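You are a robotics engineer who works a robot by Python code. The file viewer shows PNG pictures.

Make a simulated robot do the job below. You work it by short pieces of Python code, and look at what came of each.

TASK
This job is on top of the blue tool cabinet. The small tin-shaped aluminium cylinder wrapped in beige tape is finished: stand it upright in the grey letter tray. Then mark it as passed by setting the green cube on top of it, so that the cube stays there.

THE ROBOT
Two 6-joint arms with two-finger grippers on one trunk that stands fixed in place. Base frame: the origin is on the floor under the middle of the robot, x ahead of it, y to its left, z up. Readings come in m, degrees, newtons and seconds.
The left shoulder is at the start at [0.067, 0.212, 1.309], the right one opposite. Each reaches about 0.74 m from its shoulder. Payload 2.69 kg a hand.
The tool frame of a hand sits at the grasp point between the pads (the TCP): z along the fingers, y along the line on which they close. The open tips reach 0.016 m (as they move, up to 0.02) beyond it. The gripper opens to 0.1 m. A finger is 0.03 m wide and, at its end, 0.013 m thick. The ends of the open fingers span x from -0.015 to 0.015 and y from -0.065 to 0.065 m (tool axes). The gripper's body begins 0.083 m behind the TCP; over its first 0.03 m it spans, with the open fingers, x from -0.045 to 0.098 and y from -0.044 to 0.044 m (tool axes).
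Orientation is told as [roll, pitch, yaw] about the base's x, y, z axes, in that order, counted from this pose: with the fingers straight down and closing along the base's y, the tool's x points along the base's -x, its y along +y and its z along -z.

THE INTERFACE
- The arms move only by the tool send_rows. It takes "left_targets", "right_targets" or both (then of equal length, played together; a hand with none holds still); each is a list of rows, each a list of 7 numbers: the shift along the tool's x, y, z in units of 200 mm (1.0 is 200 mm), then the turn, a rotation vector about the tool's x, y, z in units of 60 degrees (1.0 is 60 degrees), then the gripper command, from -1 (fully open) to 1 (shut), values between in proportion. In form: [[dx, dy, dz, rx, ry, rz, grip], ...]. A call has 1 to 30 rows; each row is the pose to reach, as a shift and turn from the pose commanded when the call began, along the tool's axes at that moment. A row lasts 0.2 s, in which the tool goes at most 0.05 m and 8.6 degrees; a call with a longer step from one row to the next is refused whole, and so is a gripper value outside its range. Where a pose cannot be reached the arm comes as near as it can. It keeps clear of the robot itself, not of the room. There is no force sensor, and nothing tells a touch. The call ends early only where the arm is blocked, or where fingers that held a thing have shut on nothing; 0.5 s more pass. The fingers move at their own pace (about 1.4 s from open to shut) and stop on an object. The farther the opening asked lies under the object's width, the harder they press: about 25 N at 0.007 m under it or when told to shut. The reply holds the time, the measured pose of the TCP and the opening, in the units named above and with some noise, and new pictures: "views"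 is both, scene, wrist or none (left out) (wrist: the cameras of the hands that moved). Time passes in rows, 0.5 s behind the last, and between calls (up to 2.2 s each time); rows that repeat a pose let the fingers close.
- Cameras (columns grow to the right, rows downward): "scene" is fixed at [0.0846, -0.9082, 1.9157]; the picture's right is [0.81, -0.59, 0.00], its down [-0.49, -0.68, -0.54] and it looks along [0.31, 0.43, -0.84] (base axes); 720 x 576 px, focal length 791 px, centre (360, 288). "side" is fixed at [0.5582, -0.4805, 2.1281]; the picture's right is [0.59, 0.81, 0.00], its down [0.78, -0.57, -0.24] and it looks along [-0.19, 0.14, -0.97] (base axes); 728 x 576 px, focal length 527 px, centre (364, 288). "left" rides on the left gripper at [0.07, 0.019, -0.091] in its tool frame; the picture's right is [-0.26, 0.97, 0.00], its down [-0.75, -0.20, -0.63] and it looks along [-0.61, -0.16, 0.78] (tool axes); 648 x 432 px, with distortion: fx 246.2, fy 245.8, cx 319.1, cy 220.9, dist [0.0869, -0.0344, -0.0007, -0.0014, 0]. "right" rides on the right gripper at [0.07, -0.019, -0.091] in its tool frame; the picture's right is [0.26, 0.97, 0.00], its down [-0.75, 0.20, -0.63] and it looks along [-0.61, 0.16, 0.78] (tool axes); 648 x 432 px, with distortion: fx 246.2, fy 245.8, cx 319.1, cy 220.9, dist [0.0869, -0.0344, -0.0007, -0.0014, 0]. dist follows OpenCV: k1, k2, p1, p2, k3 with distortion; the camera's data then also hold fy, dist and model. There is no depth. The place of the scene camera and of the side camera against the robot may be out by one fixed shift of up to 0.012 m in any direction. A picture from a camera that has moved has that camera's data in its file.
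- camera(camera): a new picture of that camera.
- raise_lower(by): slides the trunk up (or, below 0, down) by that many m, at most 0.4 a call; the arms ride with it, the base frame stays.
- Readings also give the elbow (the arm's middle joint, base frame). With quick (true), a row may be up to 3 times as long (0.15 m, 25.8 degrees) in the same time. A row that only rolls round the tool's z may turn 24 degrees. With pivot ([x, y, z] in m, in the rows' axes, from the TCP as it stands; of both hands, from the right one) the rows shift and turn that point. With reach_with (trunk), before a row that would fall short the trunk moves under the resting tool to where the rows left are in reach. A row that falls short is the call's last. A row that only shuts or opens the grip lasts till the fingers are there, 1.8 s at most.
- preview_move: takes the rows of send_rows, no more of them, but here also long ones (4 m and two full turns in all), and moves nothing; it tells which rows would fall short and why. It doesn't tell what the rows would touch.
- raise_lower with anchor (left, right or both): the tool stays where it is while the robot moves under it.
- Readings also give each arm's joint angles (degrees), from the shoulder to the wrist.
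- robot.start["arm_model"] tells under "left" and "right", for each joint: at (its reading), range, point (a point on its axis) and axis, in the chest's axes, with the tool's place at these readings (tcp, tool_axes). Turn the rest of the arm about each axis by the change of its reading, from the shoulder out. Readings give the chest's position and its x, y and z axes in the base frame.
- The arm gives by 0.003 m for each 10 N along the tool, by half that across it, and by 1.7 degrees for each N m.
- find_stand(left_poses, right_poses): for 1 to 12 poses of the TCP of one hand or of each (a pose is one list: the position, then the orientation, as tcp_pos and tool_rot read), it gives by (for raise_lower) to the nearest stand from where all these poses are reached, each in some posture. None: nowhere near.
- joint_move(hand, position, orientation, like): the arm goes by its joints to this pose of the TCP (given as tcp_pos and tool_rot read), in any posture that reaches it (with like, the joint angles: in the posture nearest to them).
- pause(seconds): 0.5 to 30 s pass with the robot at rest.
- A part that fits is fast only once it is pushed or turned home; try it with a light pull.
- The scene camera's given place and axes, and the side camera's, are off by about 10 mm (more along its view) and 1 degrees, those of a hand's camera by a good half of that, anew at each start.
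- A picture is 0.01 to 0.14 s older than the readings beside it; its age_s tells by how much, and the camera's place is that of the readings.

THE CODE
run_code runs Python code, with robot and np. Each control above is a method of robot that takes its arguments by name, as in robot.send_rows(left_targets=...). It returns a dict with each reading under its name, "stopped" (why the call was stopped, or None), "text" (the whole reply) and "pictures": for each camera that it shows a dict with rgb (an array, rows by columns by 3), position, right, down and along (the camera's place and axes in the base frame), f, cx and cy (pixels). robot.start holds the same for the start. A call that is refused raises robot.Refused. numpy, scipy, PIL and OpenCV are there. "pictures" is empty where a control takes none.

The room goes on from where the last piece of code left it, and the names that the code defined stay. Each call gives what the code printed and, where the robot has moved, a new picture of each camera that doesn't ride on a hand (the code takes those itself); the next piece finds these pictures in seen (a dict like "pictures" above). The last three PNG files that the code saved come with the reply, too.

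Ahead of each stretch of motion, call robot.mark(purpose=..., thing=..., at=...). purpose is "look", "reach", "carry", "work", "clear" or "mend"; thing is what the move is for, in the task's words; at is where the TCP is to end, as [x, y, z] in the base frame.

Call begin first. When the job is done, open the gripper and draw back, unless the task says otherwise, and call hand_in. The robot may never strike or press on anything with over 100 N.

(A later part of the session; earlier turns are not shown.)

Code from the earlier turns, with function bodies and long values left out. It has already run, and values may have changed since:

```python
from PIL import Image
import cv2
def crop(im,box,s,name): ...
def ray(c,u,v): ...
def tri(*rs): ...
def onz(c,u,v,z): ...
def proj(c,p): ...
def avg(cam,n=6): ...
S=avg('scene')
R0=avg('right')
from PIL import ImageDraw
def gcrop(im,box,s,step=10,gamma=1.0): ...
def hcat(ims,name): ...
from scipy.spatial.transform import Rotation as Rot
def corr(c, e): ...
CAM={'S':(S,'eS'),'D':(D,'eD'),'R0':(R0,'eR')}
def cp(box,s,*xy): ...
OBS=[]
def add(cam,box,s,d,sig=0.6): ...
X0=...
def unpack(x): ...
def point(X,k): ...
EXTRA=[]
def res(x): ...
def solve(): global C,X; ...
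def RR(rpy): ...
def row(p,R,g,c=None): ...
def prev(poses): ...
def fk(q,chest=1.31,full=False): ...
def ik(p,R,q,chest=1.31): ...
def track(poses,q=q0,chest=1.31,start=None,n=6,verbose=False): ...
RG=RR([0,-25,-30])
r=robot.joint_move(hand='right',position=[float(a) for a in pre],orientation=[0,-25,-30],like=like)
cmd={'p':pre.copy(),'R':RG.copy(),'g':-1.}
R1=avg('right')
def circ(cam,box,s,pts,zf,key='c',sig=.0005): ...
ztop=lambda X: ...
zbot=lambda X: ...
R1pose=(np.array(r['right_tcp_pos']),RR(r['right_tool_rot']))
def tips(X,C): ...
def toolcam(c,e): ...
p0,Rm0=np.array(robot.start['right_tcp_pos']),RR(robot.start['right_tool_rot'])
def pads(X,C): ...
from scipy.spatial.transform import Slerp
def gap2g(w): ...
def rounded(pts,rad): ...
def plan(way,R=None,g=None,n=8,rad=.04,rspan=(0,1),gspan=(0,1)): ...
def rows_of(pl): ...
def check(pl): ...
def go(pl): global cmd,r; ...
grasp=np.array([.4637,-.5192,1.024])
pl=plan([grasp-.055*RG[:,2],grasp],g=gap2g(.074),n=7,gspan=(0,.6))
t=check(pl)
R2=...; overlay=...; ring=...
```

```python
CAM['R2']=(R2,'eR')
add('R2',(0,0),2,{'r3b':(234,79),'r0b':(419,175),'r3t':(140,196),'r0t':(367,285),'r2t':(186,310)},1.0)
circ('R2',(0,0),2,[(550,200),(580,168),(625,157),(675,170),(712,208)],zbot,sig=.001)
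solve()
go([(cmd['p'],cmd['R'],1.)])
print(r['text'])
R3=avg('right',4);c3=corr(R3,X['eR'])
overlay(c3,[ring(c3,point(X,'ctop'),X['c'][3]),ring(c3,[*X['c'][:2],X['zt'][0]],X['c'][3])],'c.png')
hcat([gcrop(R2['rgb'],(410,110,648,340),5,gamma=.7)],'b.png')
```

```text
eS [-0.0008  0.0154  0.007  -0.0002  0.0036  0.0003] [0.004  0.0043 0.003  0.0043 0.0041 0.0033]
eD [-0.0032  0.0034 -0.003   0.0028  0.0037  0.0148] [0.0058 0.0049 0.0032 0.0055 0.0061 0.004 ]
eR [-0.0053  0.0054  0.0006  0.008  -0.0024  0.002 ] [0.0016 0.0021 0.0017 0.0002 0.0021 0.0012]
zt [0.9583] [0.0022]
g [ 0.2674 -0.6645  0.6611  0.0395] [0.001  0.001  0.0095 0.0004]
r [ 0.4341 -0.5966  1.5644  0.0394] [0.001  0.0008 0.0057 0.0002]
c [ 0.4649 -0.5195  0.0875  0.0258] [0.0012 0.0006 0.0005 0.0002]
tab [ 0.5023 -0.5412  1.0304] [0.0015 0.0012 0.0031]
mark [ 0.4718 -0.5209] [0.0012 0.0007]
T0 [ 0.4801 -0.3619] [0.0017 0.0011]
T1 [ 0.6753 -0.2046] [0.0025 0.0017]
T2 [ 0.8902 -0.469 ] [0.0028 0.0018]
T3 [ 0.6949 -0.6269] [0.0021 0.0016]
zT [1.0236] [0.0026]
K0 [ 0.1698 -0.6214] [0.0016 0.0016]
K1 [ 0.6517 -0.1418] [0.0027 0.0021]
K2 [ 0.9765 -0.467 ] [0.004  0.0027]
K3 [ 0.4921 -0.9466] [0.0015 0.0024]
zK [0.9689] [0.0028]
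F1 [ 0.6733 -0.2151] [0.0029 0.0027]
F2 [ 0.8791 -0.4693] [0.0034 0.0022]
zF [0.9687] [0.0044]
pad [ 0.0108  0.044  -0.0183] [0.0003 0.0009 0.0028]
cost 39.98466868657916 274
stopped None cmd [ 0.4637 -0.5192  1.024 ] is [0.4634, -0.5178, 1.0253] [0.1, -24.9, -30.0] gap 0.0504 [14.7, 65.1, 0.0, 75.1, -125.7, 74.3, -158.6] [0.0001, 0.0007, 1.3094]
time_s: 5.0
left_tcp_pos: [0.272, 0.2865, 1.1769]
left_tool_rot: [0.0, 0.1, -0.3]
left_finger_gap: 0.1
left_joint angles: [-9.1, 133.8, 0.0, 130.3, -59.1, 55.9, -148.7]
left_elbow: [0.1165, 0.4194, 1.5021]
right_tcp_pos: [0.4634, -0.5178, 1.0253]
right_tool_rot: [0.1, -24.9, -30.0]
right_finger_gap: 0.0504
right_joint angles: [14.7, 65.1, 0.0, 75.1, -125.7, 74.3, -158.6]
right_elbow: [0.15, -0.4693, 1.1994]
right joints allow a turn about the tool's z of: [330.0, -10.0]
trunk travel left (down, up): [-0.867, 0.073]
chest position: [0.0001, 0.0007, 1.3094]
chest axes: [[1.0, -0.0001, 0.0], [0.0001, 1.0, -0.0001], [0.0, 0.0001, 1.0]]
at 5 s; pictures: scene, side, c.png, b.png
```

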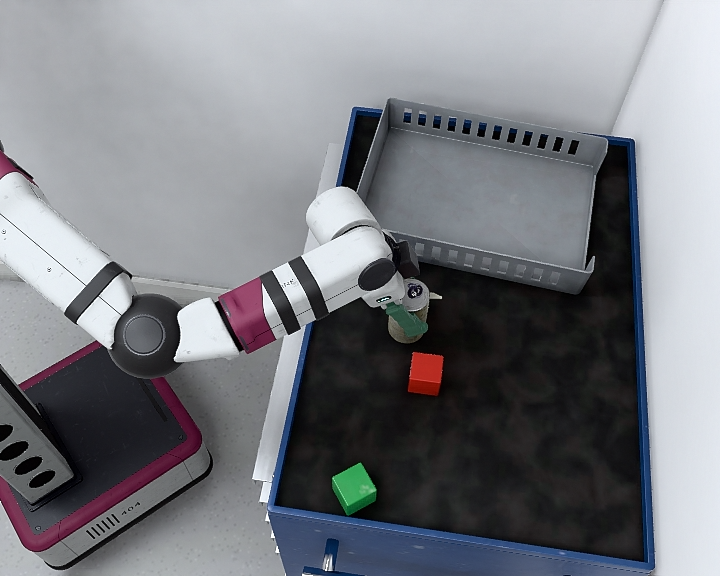

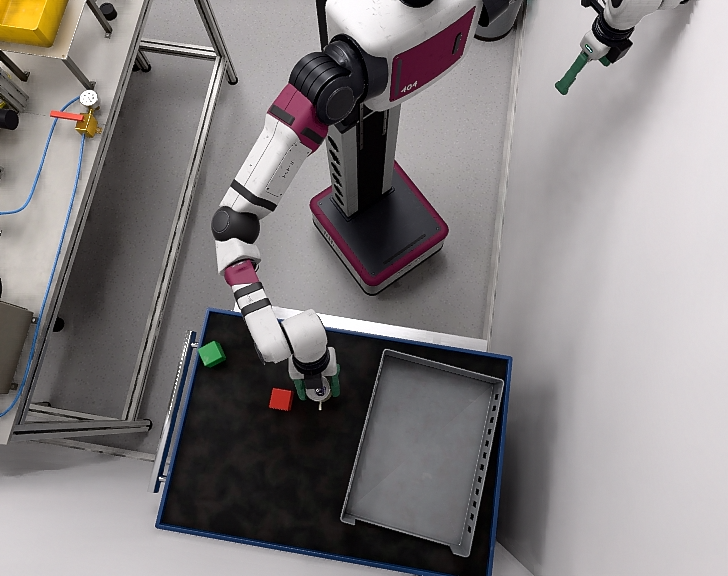

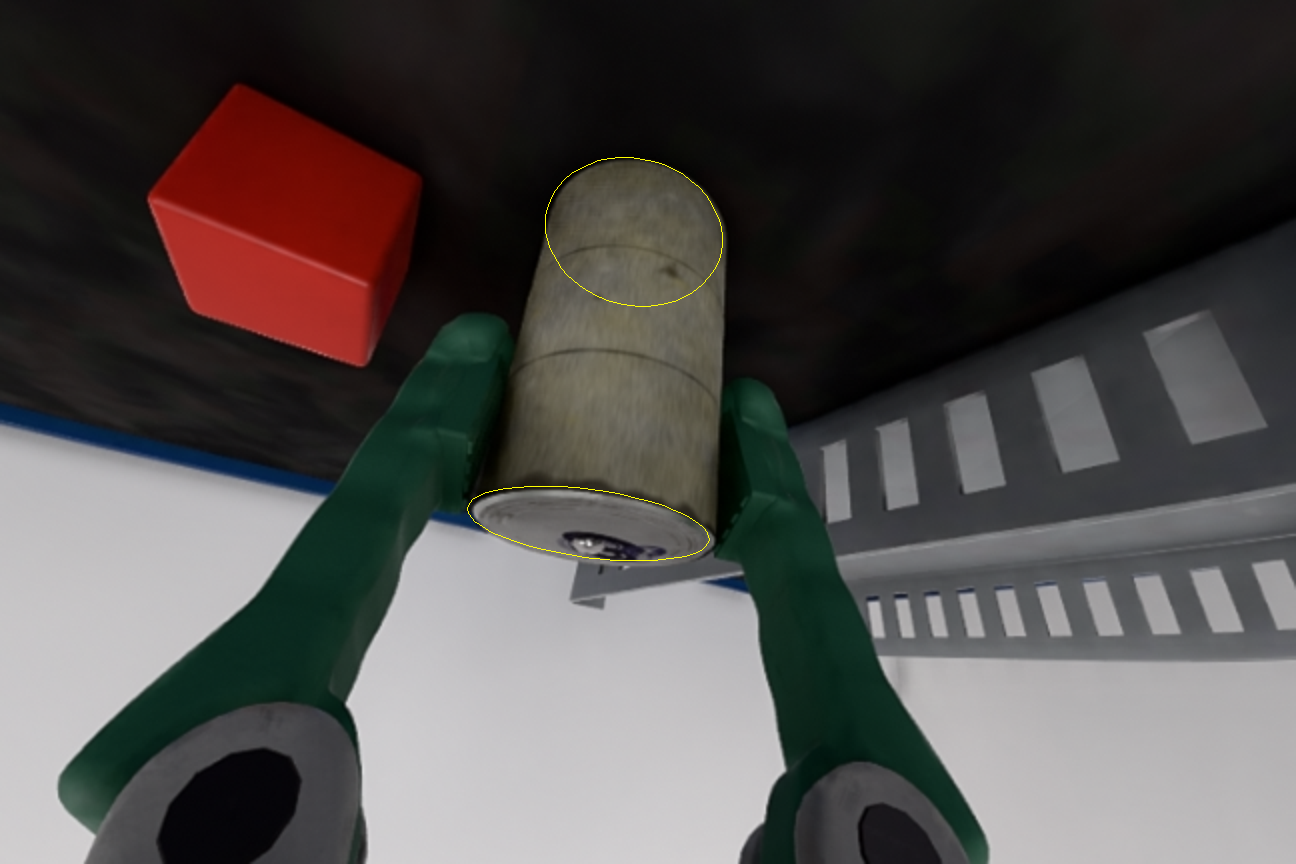

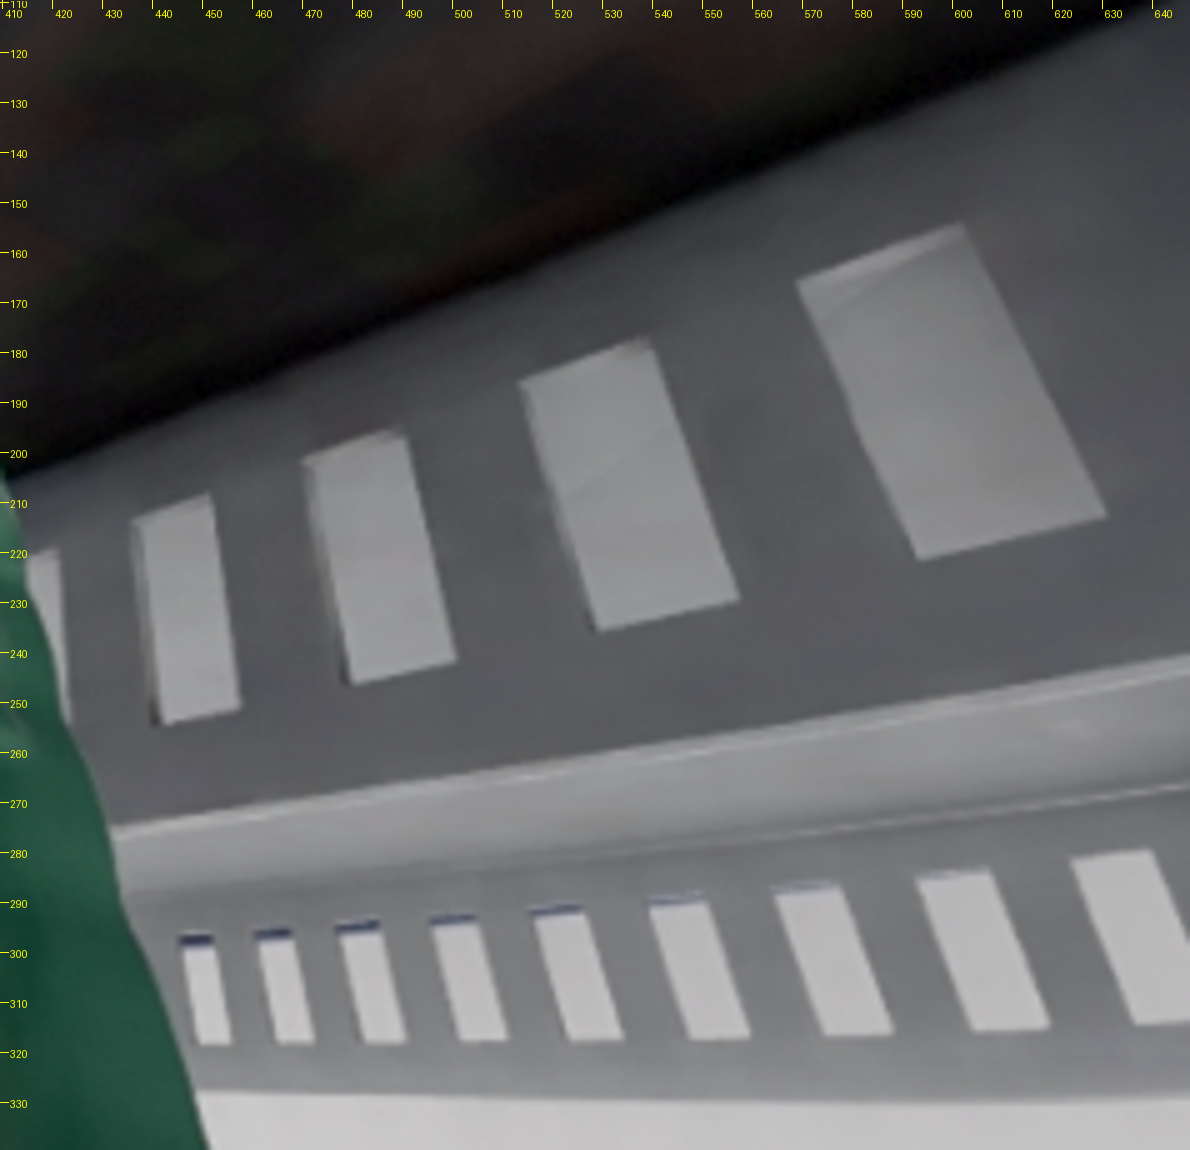

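```python
def ortho(c,z,ctr,half=.16,resn=.0005):
    e1=np.array([.779,.627,0]);e2=np.array([.627,-.779,0])
    u=np.arange(-half,half,resn);U,V=np.meshgrid(u,u)
    pts=np.array([ctr[0],ctr[1],z])+U[...,None]*e1+V[...,None]*e2
    uv=proj(c,pts.reshape(-1,3)).reshape(*U.shape,2).astype(np.float32)
    return cv2.remap(c['rgb'].astype(np.float32).mean(2),uv[...,0],uv[...,1],cv2.INTER_CUBIC)
def hp(a,s1=2,s2=14): 
    l=np.log(np.maximum(a,0)+5);return cv2.GaussianBlur(l,(0,0),s1)-cv2.GaussianBlur(l,(0,0),s2)
tc=(X['T0']+X['T2'])/2
ims=[Image.fromarray(np.clip(128+hp(ortho(C[k],.962,tc))*3000,0,255).astype(np.uint8)).convert('RGB') for k in ['S','D','R0','R1']]
hcat(ims[:2],'a.png');hcat(ims[2:],'b.png')
print(tri(ray(C['S'],*cp((320,70),4,368,318)),ray(C['D'],*cp((320,330),4,605,282)),ray(C['R1'],*cp((480,45),6,470,885))))
print(tri(ray(C['S'],*cp((320,70),4,773,515)),ray(C['D'],*cp((320,330),4,428,583)),ray(C['R2'],*cp((410,110),5,1078,726))))
print(tri(ray(C['S'],*cp((320,70),4,773,515)),ray(C['D'],*cp((320,330),4,428,583))))
```

```text
(array([ 0.6725, -0.2718,  0.9648]), [0.0012875211521510077, 0.0007653014323655083, 0.0008734156022503606])
(array([ 0.6985, -0.3957,  0.9792]), [0.05911677967401735, 0.059047442026694104, 0.1177021142236467])
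(array([ 0.7369, -0.4413,  0.9643]), [0.0006506627890142771, 0.0006506627890145222])
at 5 s; pictures: a.png, b.png
```

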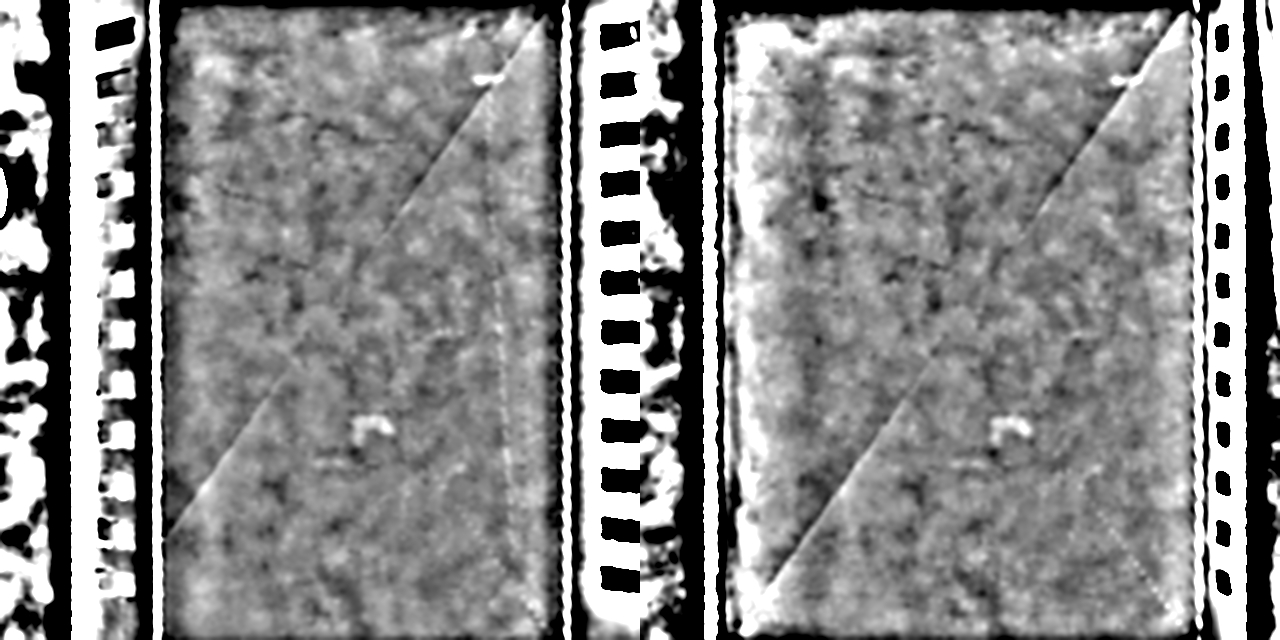

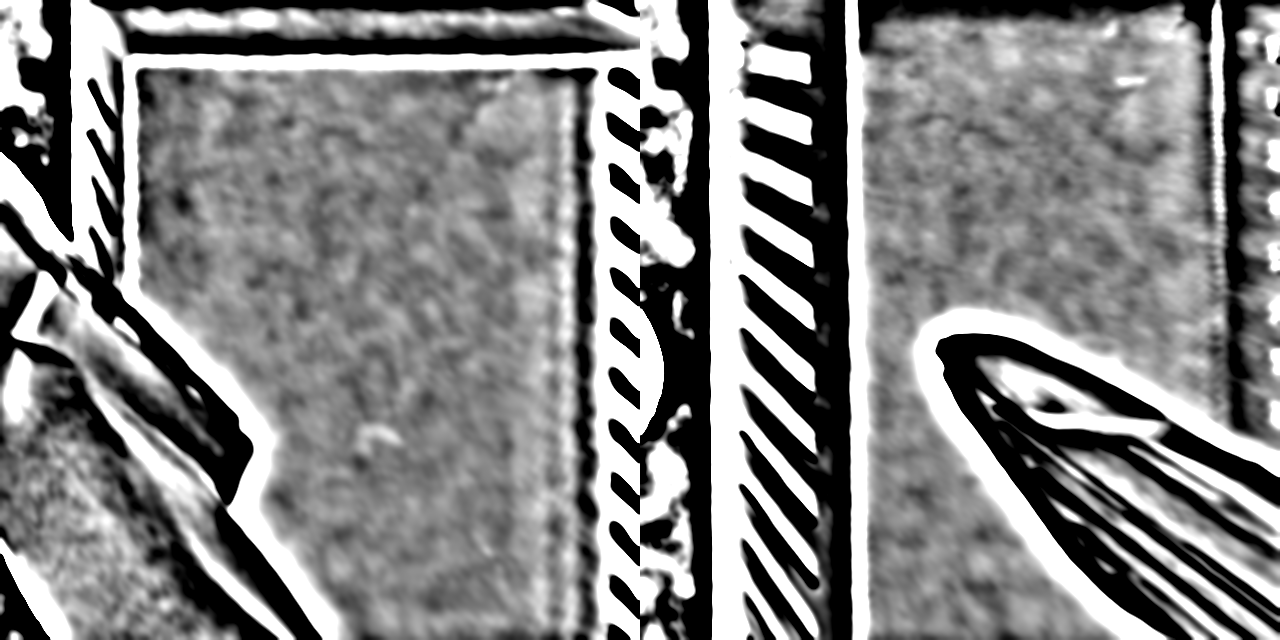

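```python
def height(ca,cb,ctr,z0=.961,half=.04,s1=3,s2=20):
    m=16
    a=hp(ortho(ca,z0,ctr,half+.008),s1,s2);b=hp(ortho(cb,z0,ctr,half+.008),s1,s2)
    M=cv2.matchTemplate(b,a[m:-m,m:-m],cv2.TM_CCOEFF_NORMED);j,i=np.unravel_index(M.argmax(),M.shape)
    if min(i,j)==0 or max(i,j)>=M.shape[0]-1: return None
    di=.5*(M[j,i-1]-M[j,i+1])/(M[j,i-1]-2*M[j,i]+M[j,i+1]);dj=.5*(M[j-1,i]-M[j+1,i])/(M[j-1,i]-2*M[j,i]+M[j+1,i])
    pa=np.array([*ctr,z0]);pb=pa+.0005*((i+di-m)*np.array([.779,.627,0])+(j+dj-m)*np.array([.627,-.779,0]))
    p,e=tri(ray(ca,*proj(ca,pa)[0]),ray(cb,*proj(cb,pb)[0]));return p,round(e[0],4),round(float(M.max()),2)
for n,ctr in [('tray',(.61,-.375)),('tray',(.66,-.34)),('tray',(.68,-.42)),('tray',(.75,-.48)),('mat',(.55,-.60)),('mat',(.6,-.68)),('mat',(.5,-.7)),('mat',(.35,-.62)),('mat',(.42,-.75))]:
    print(n,height(C['S'],C['D'],ctr,half=.033))
place=np.array([.606,-.385,1.029])
pl=plan([[*grasp[:2],1.125],[*place[:2],1.125],place+[0,0,.022]],n=14,rad=[.05,.04])
check(pl)
for x in pl: print(x[0],'to wall',(x[0][:2]-X['T0'])@[.779,.627],'bottom',x[0][2]-.066)
```

```text
tray (array([ 0.6095, -0.376 ,  0.9623]), 0.0003, 0.91)
tray (array([ 0.6586, -0.3417,  0.9635]), 0.0003, 0.96)
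tray (array([ 0.6786, -0.4213,  0.9634]), 0.0002, 0.95)
tray (array([ 0.7485, -0.4811,  0.9633]), 0.0002, 0.95)
mat (array([ 0.5513, -0.5994,  0.9587]), 0.0002, 0.95)
mat (array([ 0.6017, -0.6792,  0.9579]), 0.0, 0.95)
mat (array([ 0.5011, -0.6993,  0.9583]), 0.0001, 0.94)
mat (array([ 0.3508, -0.619 ,  0.958 ]), 0.0001, 0.8)
mat (array([ 0.4212, -0.7494,  0.9576]), 0.0, 0.83)
max step 0.03745167592046057 0.0
every row is in reach
[ 0.4637 -0.5192  1.0282] to wall -0.11138347346416169 bottom 0.9622197904301444
[ 0.4637 -0.5192  1.0407] to wall -0.11138347346416169 bottom 0.9746675638081002
[ 0.4637 -0.5192  1.0607] to wall -0.11138347346416169 bottom 0.9947191367993213
[ 0.4644 -0.5186  1.0873] to wall -0.11047866693688005 bottom 1.0213253068758743
[ 0.4748 -0.5087  1.1149] to wall -0.09611839004706971 bottom 1.04893737141224
[ 0.4992 -0.4858  1.125 ] to wall -0.06279715262873088 bottom 1.0589532136296702
[ 0.5264 -0.4601  1.125 ] to wall -0.025461950987950704 bottom 1.059
[ 0.5536 -0.4344  1.125 ] to wall 0.011874114096527602 bottom 1.059
[ 0.5795 -0.41    1.1249] to wall 0.04733552439788827 bottom 1.0588662381780327
[ 0.6002 -0.3905  1.1127] to wall 0.07565244339824193 bottom 1.0466736484843726
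[ 0.6059 -0.3851  1.0877] to wall 0.08351129743602137 bottom 1.0217172737386027
[ 0.606  -0.385   1.0677] to wall 0.08361162653583828 bottom 1.0016675638081
[ 0.606  -0.385   1.0552] to wall 0.08361162653583828 bottom 0.9892197904301443
[ 0.606 -0.385  1.051] to wall 0.08361162653583828 bottom 0.9849999999999999
at 5 s; pictures: scene, side
```

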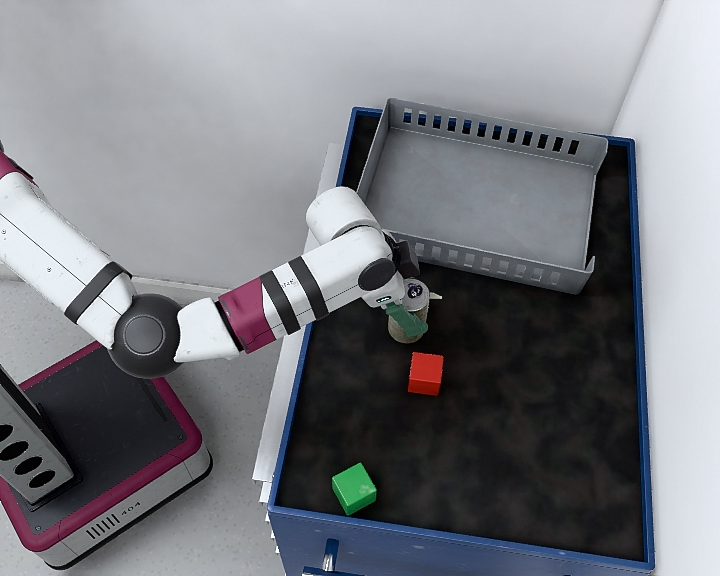

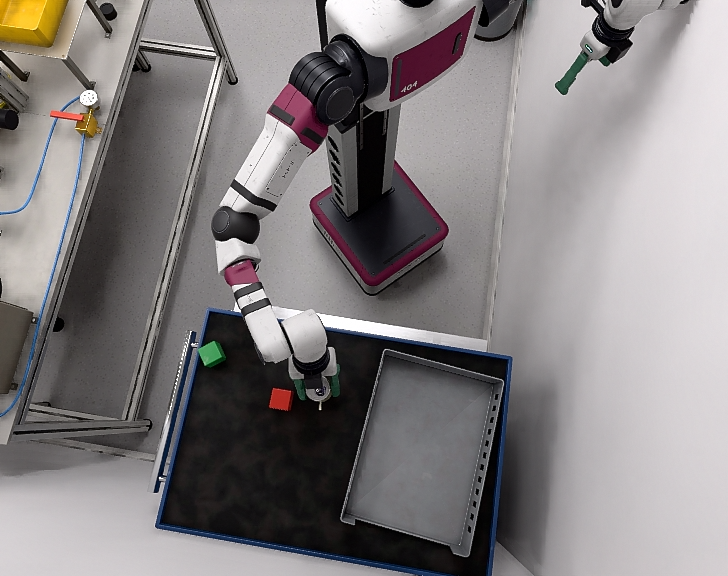

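```python
robot.mark(purpose='carry',thing='aluminium cylinder wrapped in beige tape',at=[float(a) for a in place])
pl=plan([[*grasp[:2],1.125],[*place[:2],1.125],place+[0,0,.015]],n=14,rad=[.05,.04])
go(pl)
R4=avg('right',4);c4=corr(R4,X['eR'])
overlay(c4,[ring(c3,point(X,'ctop'),X['c'][3]),ring(c3,[*X['c'][:2],X['zt'][0]],X['c'][3])],'c.png')
```

```text
stopped stopped in row 10 (right hand): the held thing left the tool; the commanded pose is now the measured one cmd [ 0.606 -0.385  1.044] is [0.5956, -0.394, 1.1156] [-0.1, -24.8, -29.8] gap 0.0 [49.2, 44.7, 0.0, 66.1, -151.9, 96.9, -156.5] [0.0022, 0.0028, 1.3071]
at 7 s; pictures: scene, side, c.png
```

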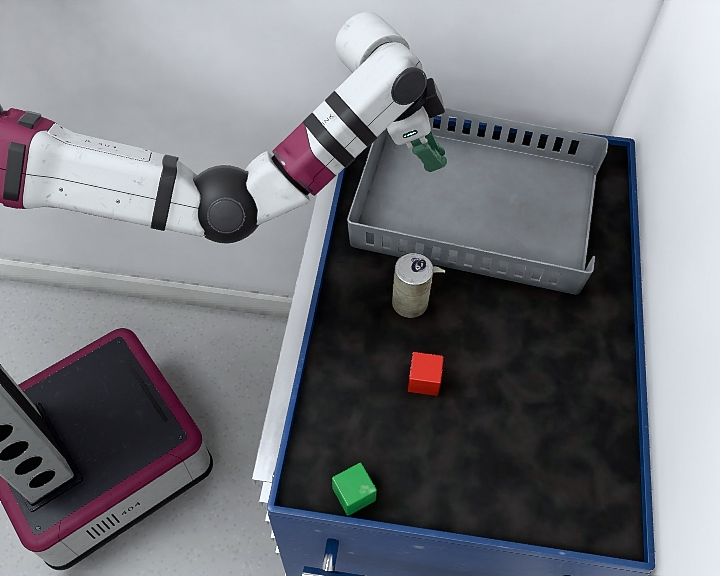

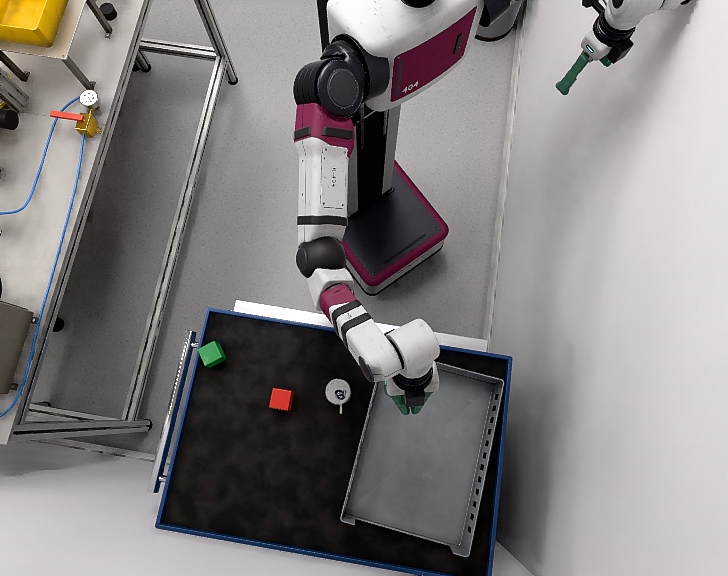

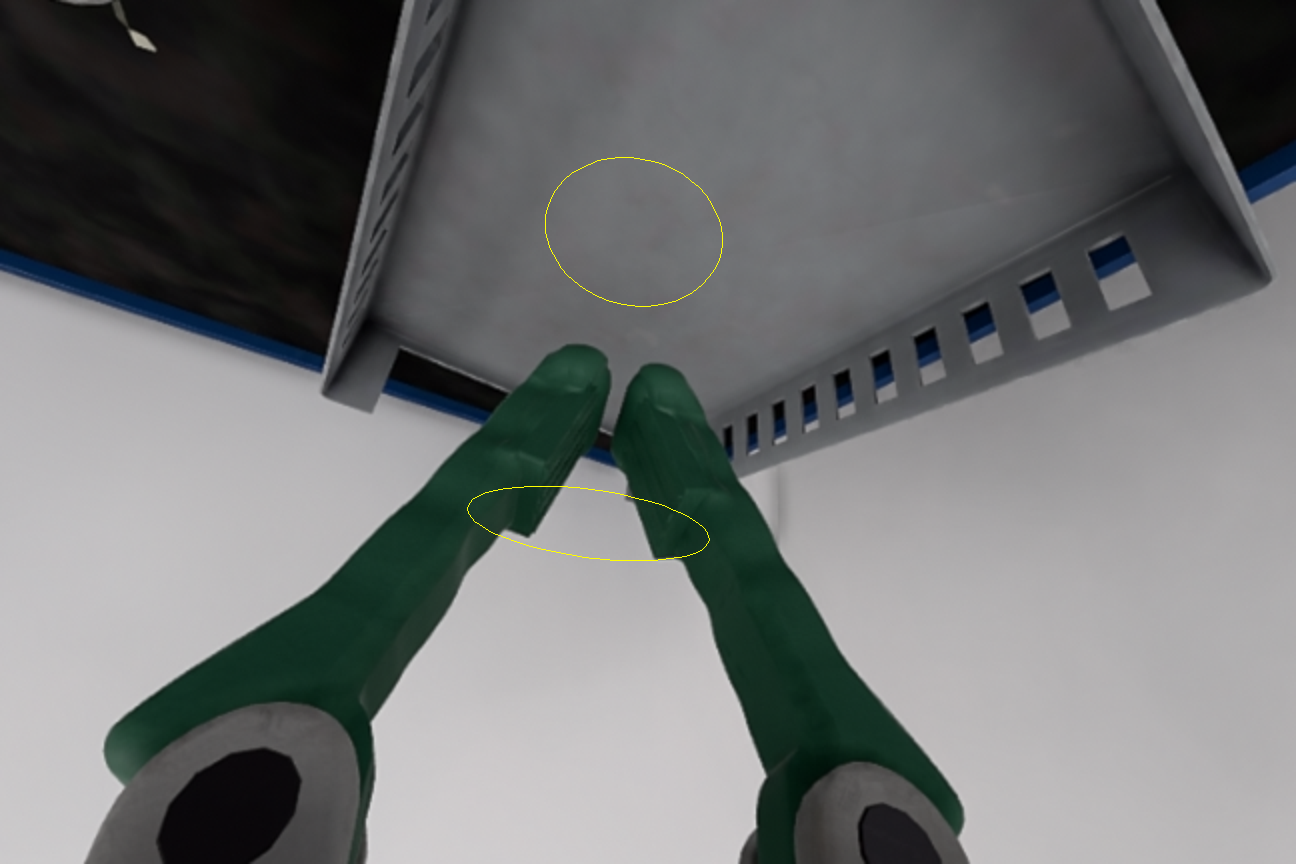

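```python
cmd={'p':np.array(r['right_tcp_pos']),'R':RR(r['right_tool_rot']),'g':1.}
r4=r
S4=avg('scene');D4=avg('side')
hcat([gcrop(S4['rgb'],(375,240,455,330),8),gcrop(D4['rgb'],(305,360,375,430),10)],'a.png')
hcat([gcrop(R3['rgb'],(195,140,425,310),6,gamma=.55)],'b.png')
hcat([gcrop(R4['rgb'],(195,140,425,310),6,gamma=.55)],'c.png')
```

```text
at 7 s; pictures: a.png, b.png, c.png
```

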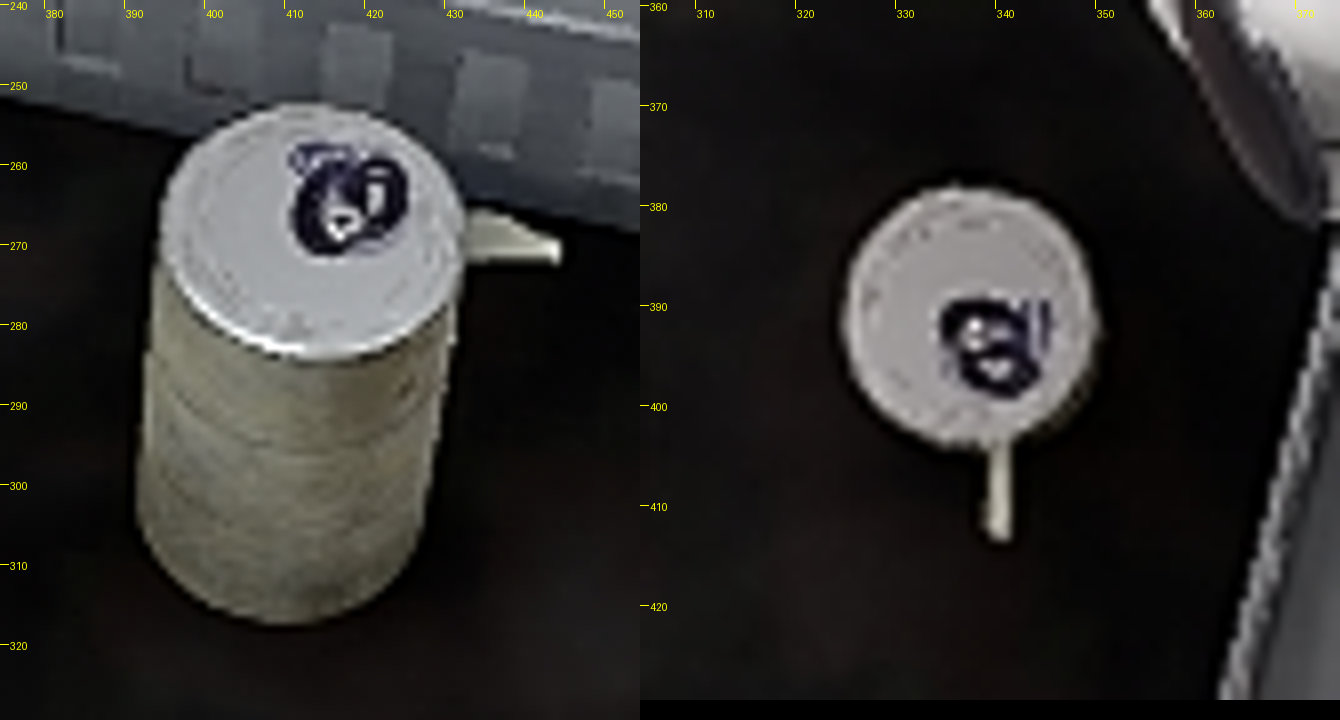

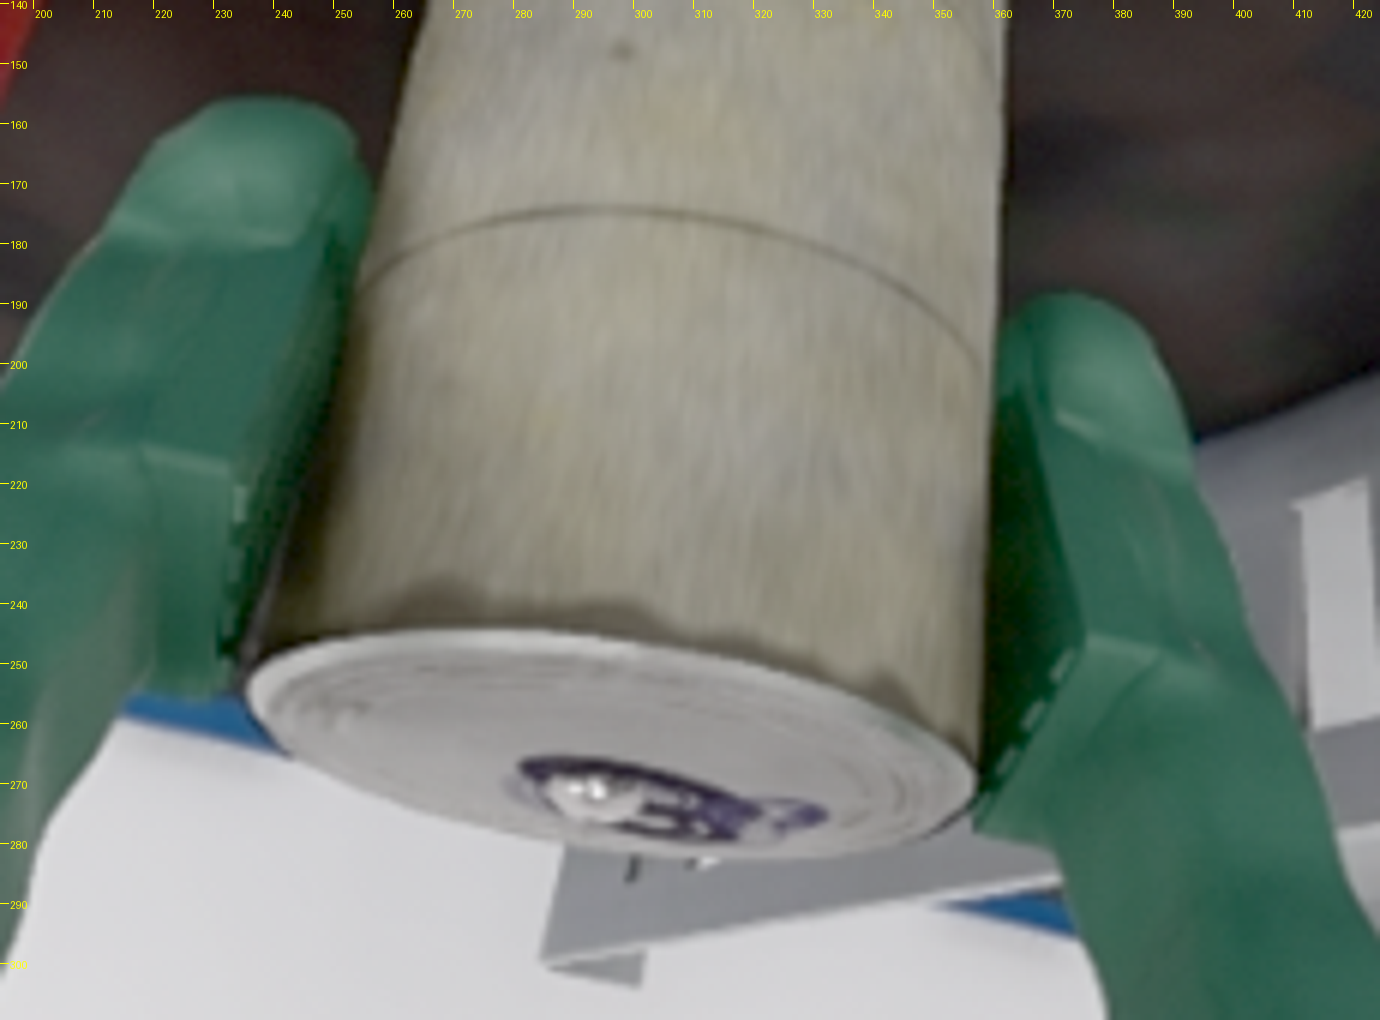

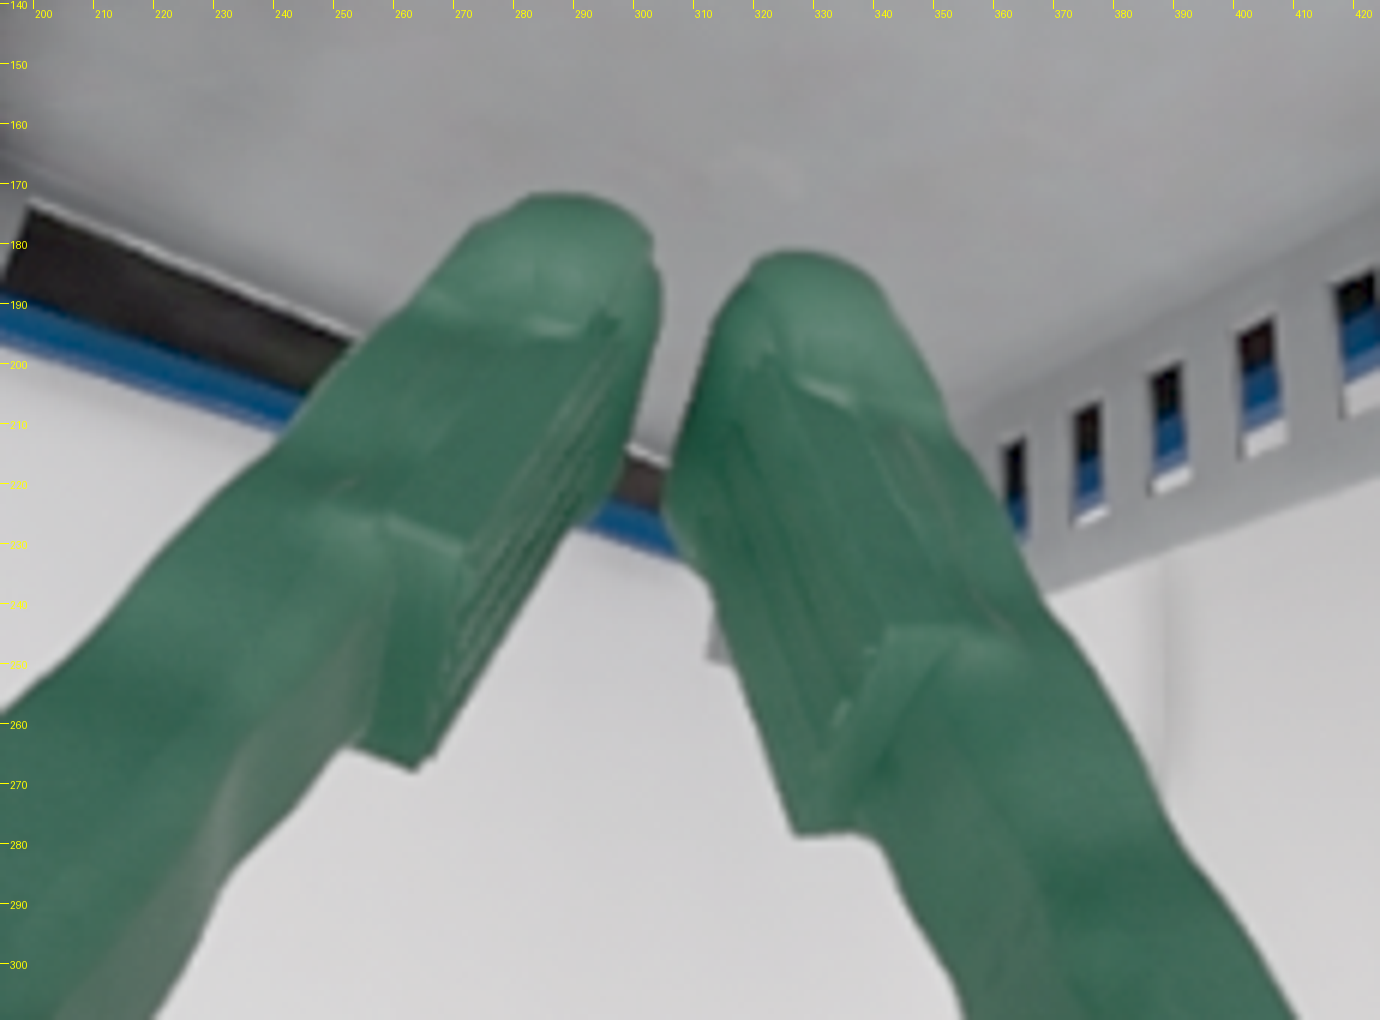

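```python
ZT=X['zt'][0];H=X['c'][2];RAD=X['c'][3]
ua=cp((375,240),8,313,231);ub=cp((305,360),10,968-640,317)
print(tri(ray(C['S'],*ua),ray(C['D'],*ub)),onz(C['S'],*ua,ZT+H),onz(C['D'],*ub,ZT+H))
print('old',onz(C['S'],*cp((370,260),8,322,282),ZT+H),onz(C['D'],*cp((255,355),10,628,332),ZT+H),X['c'])
cn=(onz(C['S'],*ua,ZT+H)+onz(C['D'],*ub,ZT+H))/2
tb=tri(ray(C['S'],*cp((375,240),8,557,252)),ray(C['D'],*cp((305,360),10,1001-640,535)))[0]
print('tab dir',np.degrees(np.arctan2(*(tb-cn)[[1,0]])),'to wall',(cn[:2]-X['T0'])@[.779,.627],'moved',cn[:2]-X['c'][:2])
d=np.abs(S4['rgb'].astype(float)-S['rgb']).mean(2);Image.fromarray(np.clip(d*5,0,255).astype(np.uint8)).save('a.png')
grasp=np.array([cn[0],cn[1],1.011])
pl=plan([grasp-.115*RG[:,2],grasp],R=RG,g=gap2g(.072),n=14,rad=.035,gspan=(0,.3))
check(pl)
for x in pl: print(x[0],RG.T@(x[0]-grasp),round(x[2],2))
```

```text
(array([ 0.4944, -0.491 ,  1.0453]), [0.0003151098550002238, 0.00031510985500029354]) [ 0.494  -0.491   1.0458] [ 0.4947 -0.4912  1.0458]
old [ 0.4642 -0.52    1.0458] [ 0.4657 -0.5195  1.0458] [ 0.4649 -0.5195  0.0875  0.0258]
tab dir -27.271488572301823 to wall -0.06991125967993764 moved [0.0294 0.0284]
max step 0.028806676190009338 0.024706708414499144
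every row is in reach
[ 0.5927 -0.3955  1.1156] [-0.0781  0.132  -0.079 ] 0.66
[ 0.5842 -0.3998  1.1156] [-0.0733  0.124  -0.0812] 0.31
[ 0.5704 -0.4068  1.1155] [-0.0657  0.1111 -0.0847] -0.03
[ 0.5521 -0.4161  1.1155] [-0.0555  0.0939 -0.0894] -0.37
[ 0.5302 -0.4272  1.1154] [-0.0434  0.0733 -0.095 ] -0.44
[ 0.5058 -0.4396  1.1154] [-0.0298  0.0504 -0.1013] -0.44
[ 0.4802 -0.4527  1.1152] [-0.0155  0.0262 -0.1077] -0.44
[ 0.4616 -0.4676  1.1025] [-0.0023  0.004  -0.0999] -0.44
[ 0.4675 -0.4756  1.0774] [-0.     -0.     -0.0733] -0.44
[ 0.4765 -0.4808  1.0552] [ 0.     -0.     -0.0487] -0.44
[ 0.484  -0.4851  1.0366] [-0.      0.     -0.0282] -0.44
[ 0.4896 -0.4884  1.0226] [-0.     -0.     -0.0128] -0.44
[ 0.4931 -0.4904  1.0139] [ 0.     -0.     -0.0032] -0.44
[ 0.4943 -0.4911  1.011 ] [0. 0. 0.] -0.44
at 7 s; pictures: scene, side, a.png
```

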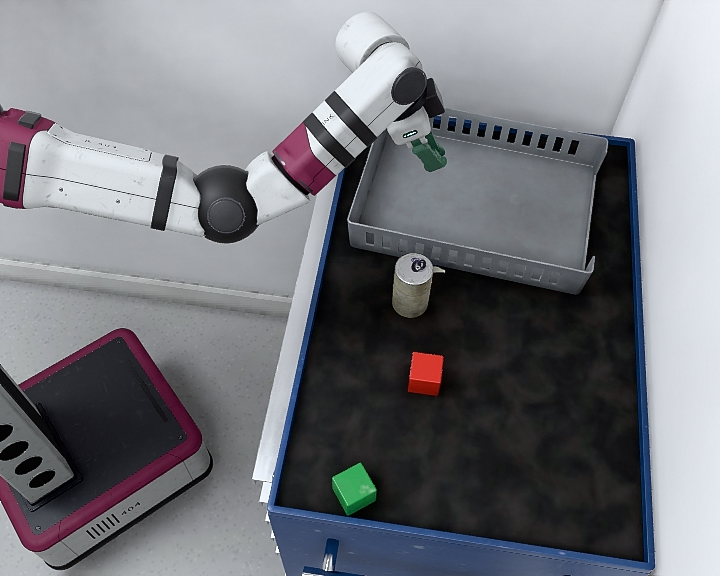

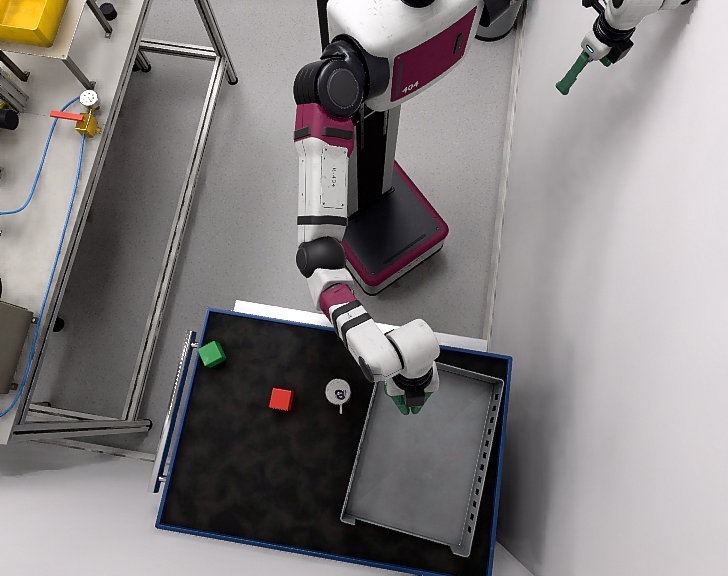

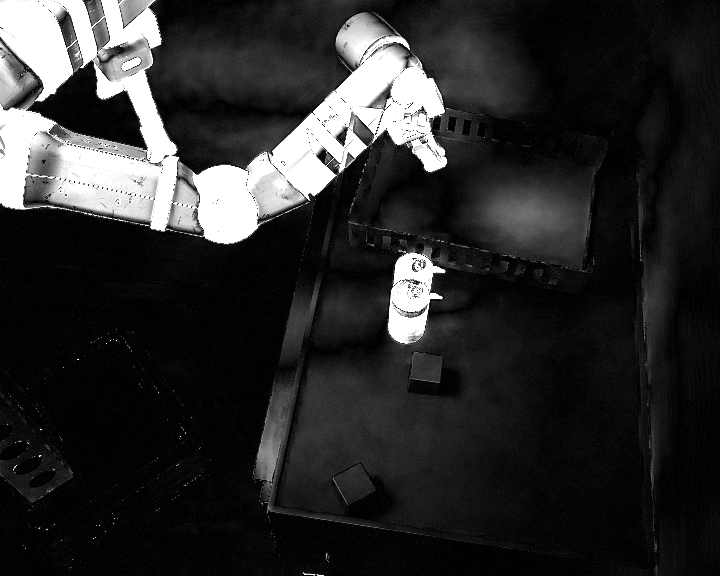

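```python
robot.mark(purpose='mend',thing='aluminium cylinder wrapped in beige tape',at=[float(a) for a in grasp])
go(pl)
R5=avg('right',4);c5=corr(R5,X['eR'])
overlay(c5,[ring(c5,cn,RAD),ring(c5,[*cn[:2],ZT],RAD)],'c.png')
```

```text
stopped None cmd [ 0.4943 -0.4911  1.011 ] is [0.4926, -0.4934, 1.0118] [0.0, -25.0, -29.8] gap 0.0721 [20.5, 57.9, 0.0, 73.1, -134.1, 77.1, -158.2] [0.0005, 0.0006, 1.308]
at 11 s; pictures: scene, side, c.png
```

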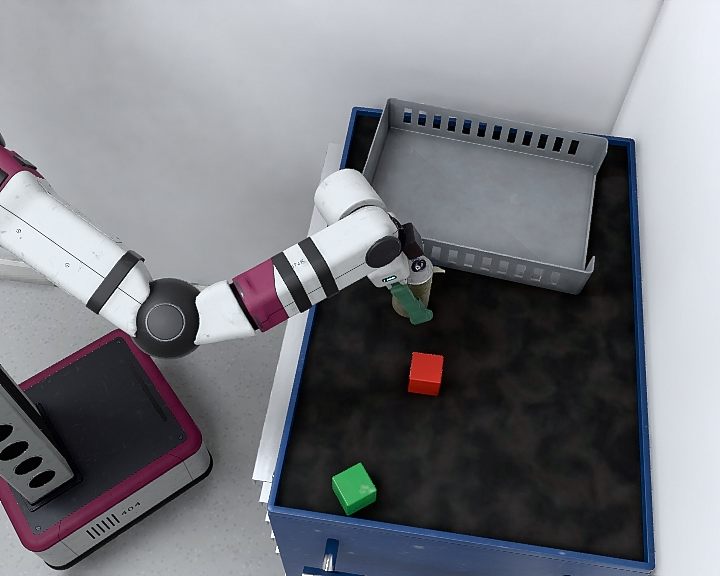

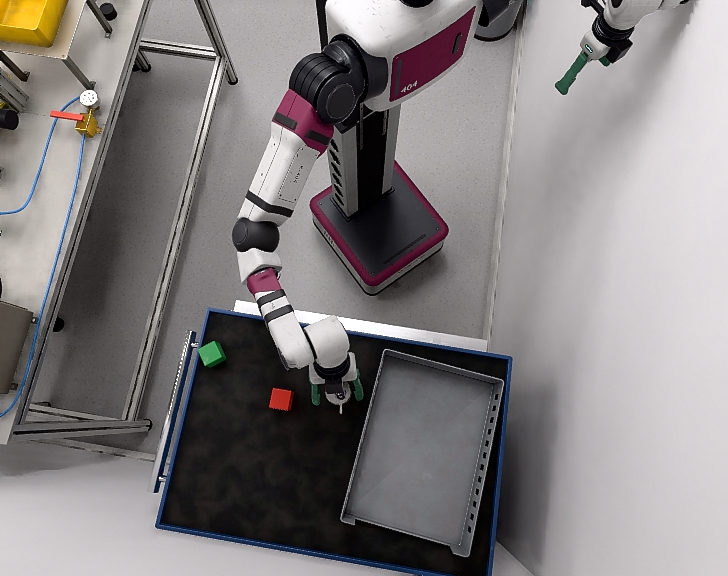

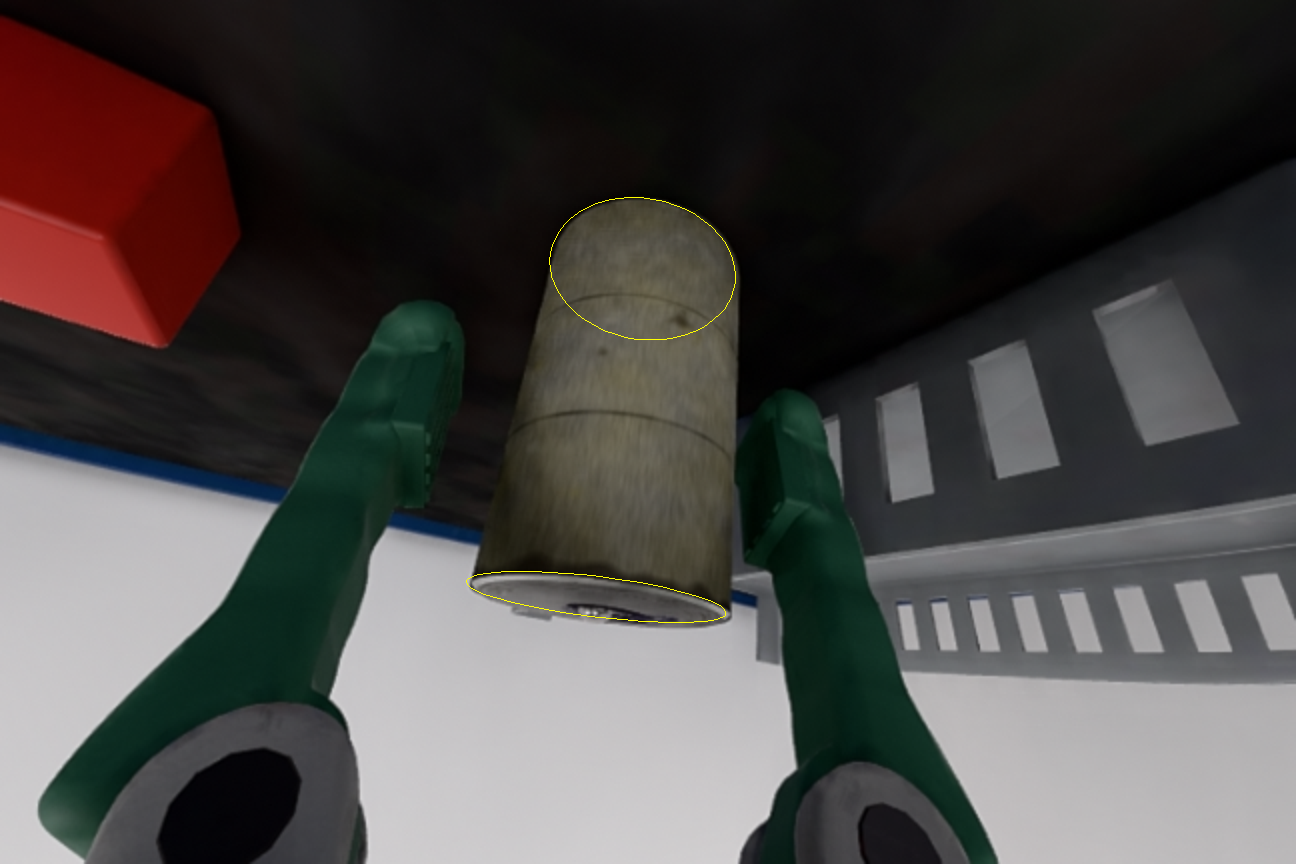

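```python
cmd['p']=np.array([.4926,-.4934,1.0115])
g2=np.array([.4945,-.4908,1.0115])
go([(g2,RG,gap2g(.06)),(g2,RG,1.)])
z_grip=r['right_tcp_pos'][2]
R6=avg('right',4)
robot.mark(purpose='carry',thing='aluminium cylinder wrapped in beige tape',at=[.606,-.385,1.016])
go(plan([g2+[0,0,.015]],n=2))
R7=avg('right',4)
hcat([gcrop(R6['rgb'],(200,80,420,330),3,gamma=.6),gcrop(R7['rgb'],(200,80,420,330),3,gamma=.6)],'c.png')
def shift(a,b,box,m=12):
    A=hp(a['rgb'].astype(np.float32).mean(2),.7,5);B=hp(b['rgb'].astype(np.float32).mean(2),.7,5)
    x0,y0,x1,y1=box;M=cv2.matchTemplate(B[y0-m:y1+m,x0-m:x1+m],A[y0:y1,x0:x1],cv2.TM_CCOEFF_NORMED)
    j,i=np.unravel_index(M.argmax(),M.shape)
    if min(i,j)==0 or max(i,j)>=M.shape[0]-1: return None
    di=.5*(M[j,i-1]-M[j,i+1])/(M[j,i-1]-2*M[j,i]+M[j,i+1]);dj=.5*(M[j-1,i]-M[j+1,i])/(M[j-1,i]-2*M[j,i]+M[j+1,i])
    return np.array([i+di-m,j+dj-m,M.max()])
print(shift(R6,R7,(285,135,350,220)),shift(R6,R7,(260,265,350,298)))
```

```text
stopped None cmd [ 0.4945 -0.4908  1.0115] is [0.4947, -0.4907, 1.0105] [0.0, -25.0, -30.0] gap 0.0504 [21.0, 57.3, 0.0, 73.0, -134.5, 77.2, -158.1] [0.0005, 0.0005, 1.308]
stopped None cmd [ 0.4945 -0.4908  1.0265] is [0.4935, -0.49, 1.0269] [0.1, -25.0, -30.1] gap 0.0504 [21.2, 59.4, 0.0, 75.0, -132.9, 79.2, -157.0] [0.0007, 0.0003, 1.3073]
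[ 0.0041 -0.0205  0.9863] [ 0.174  -0.0568  0.9972]
at 13 s; pictures: scene, side, c.png
```

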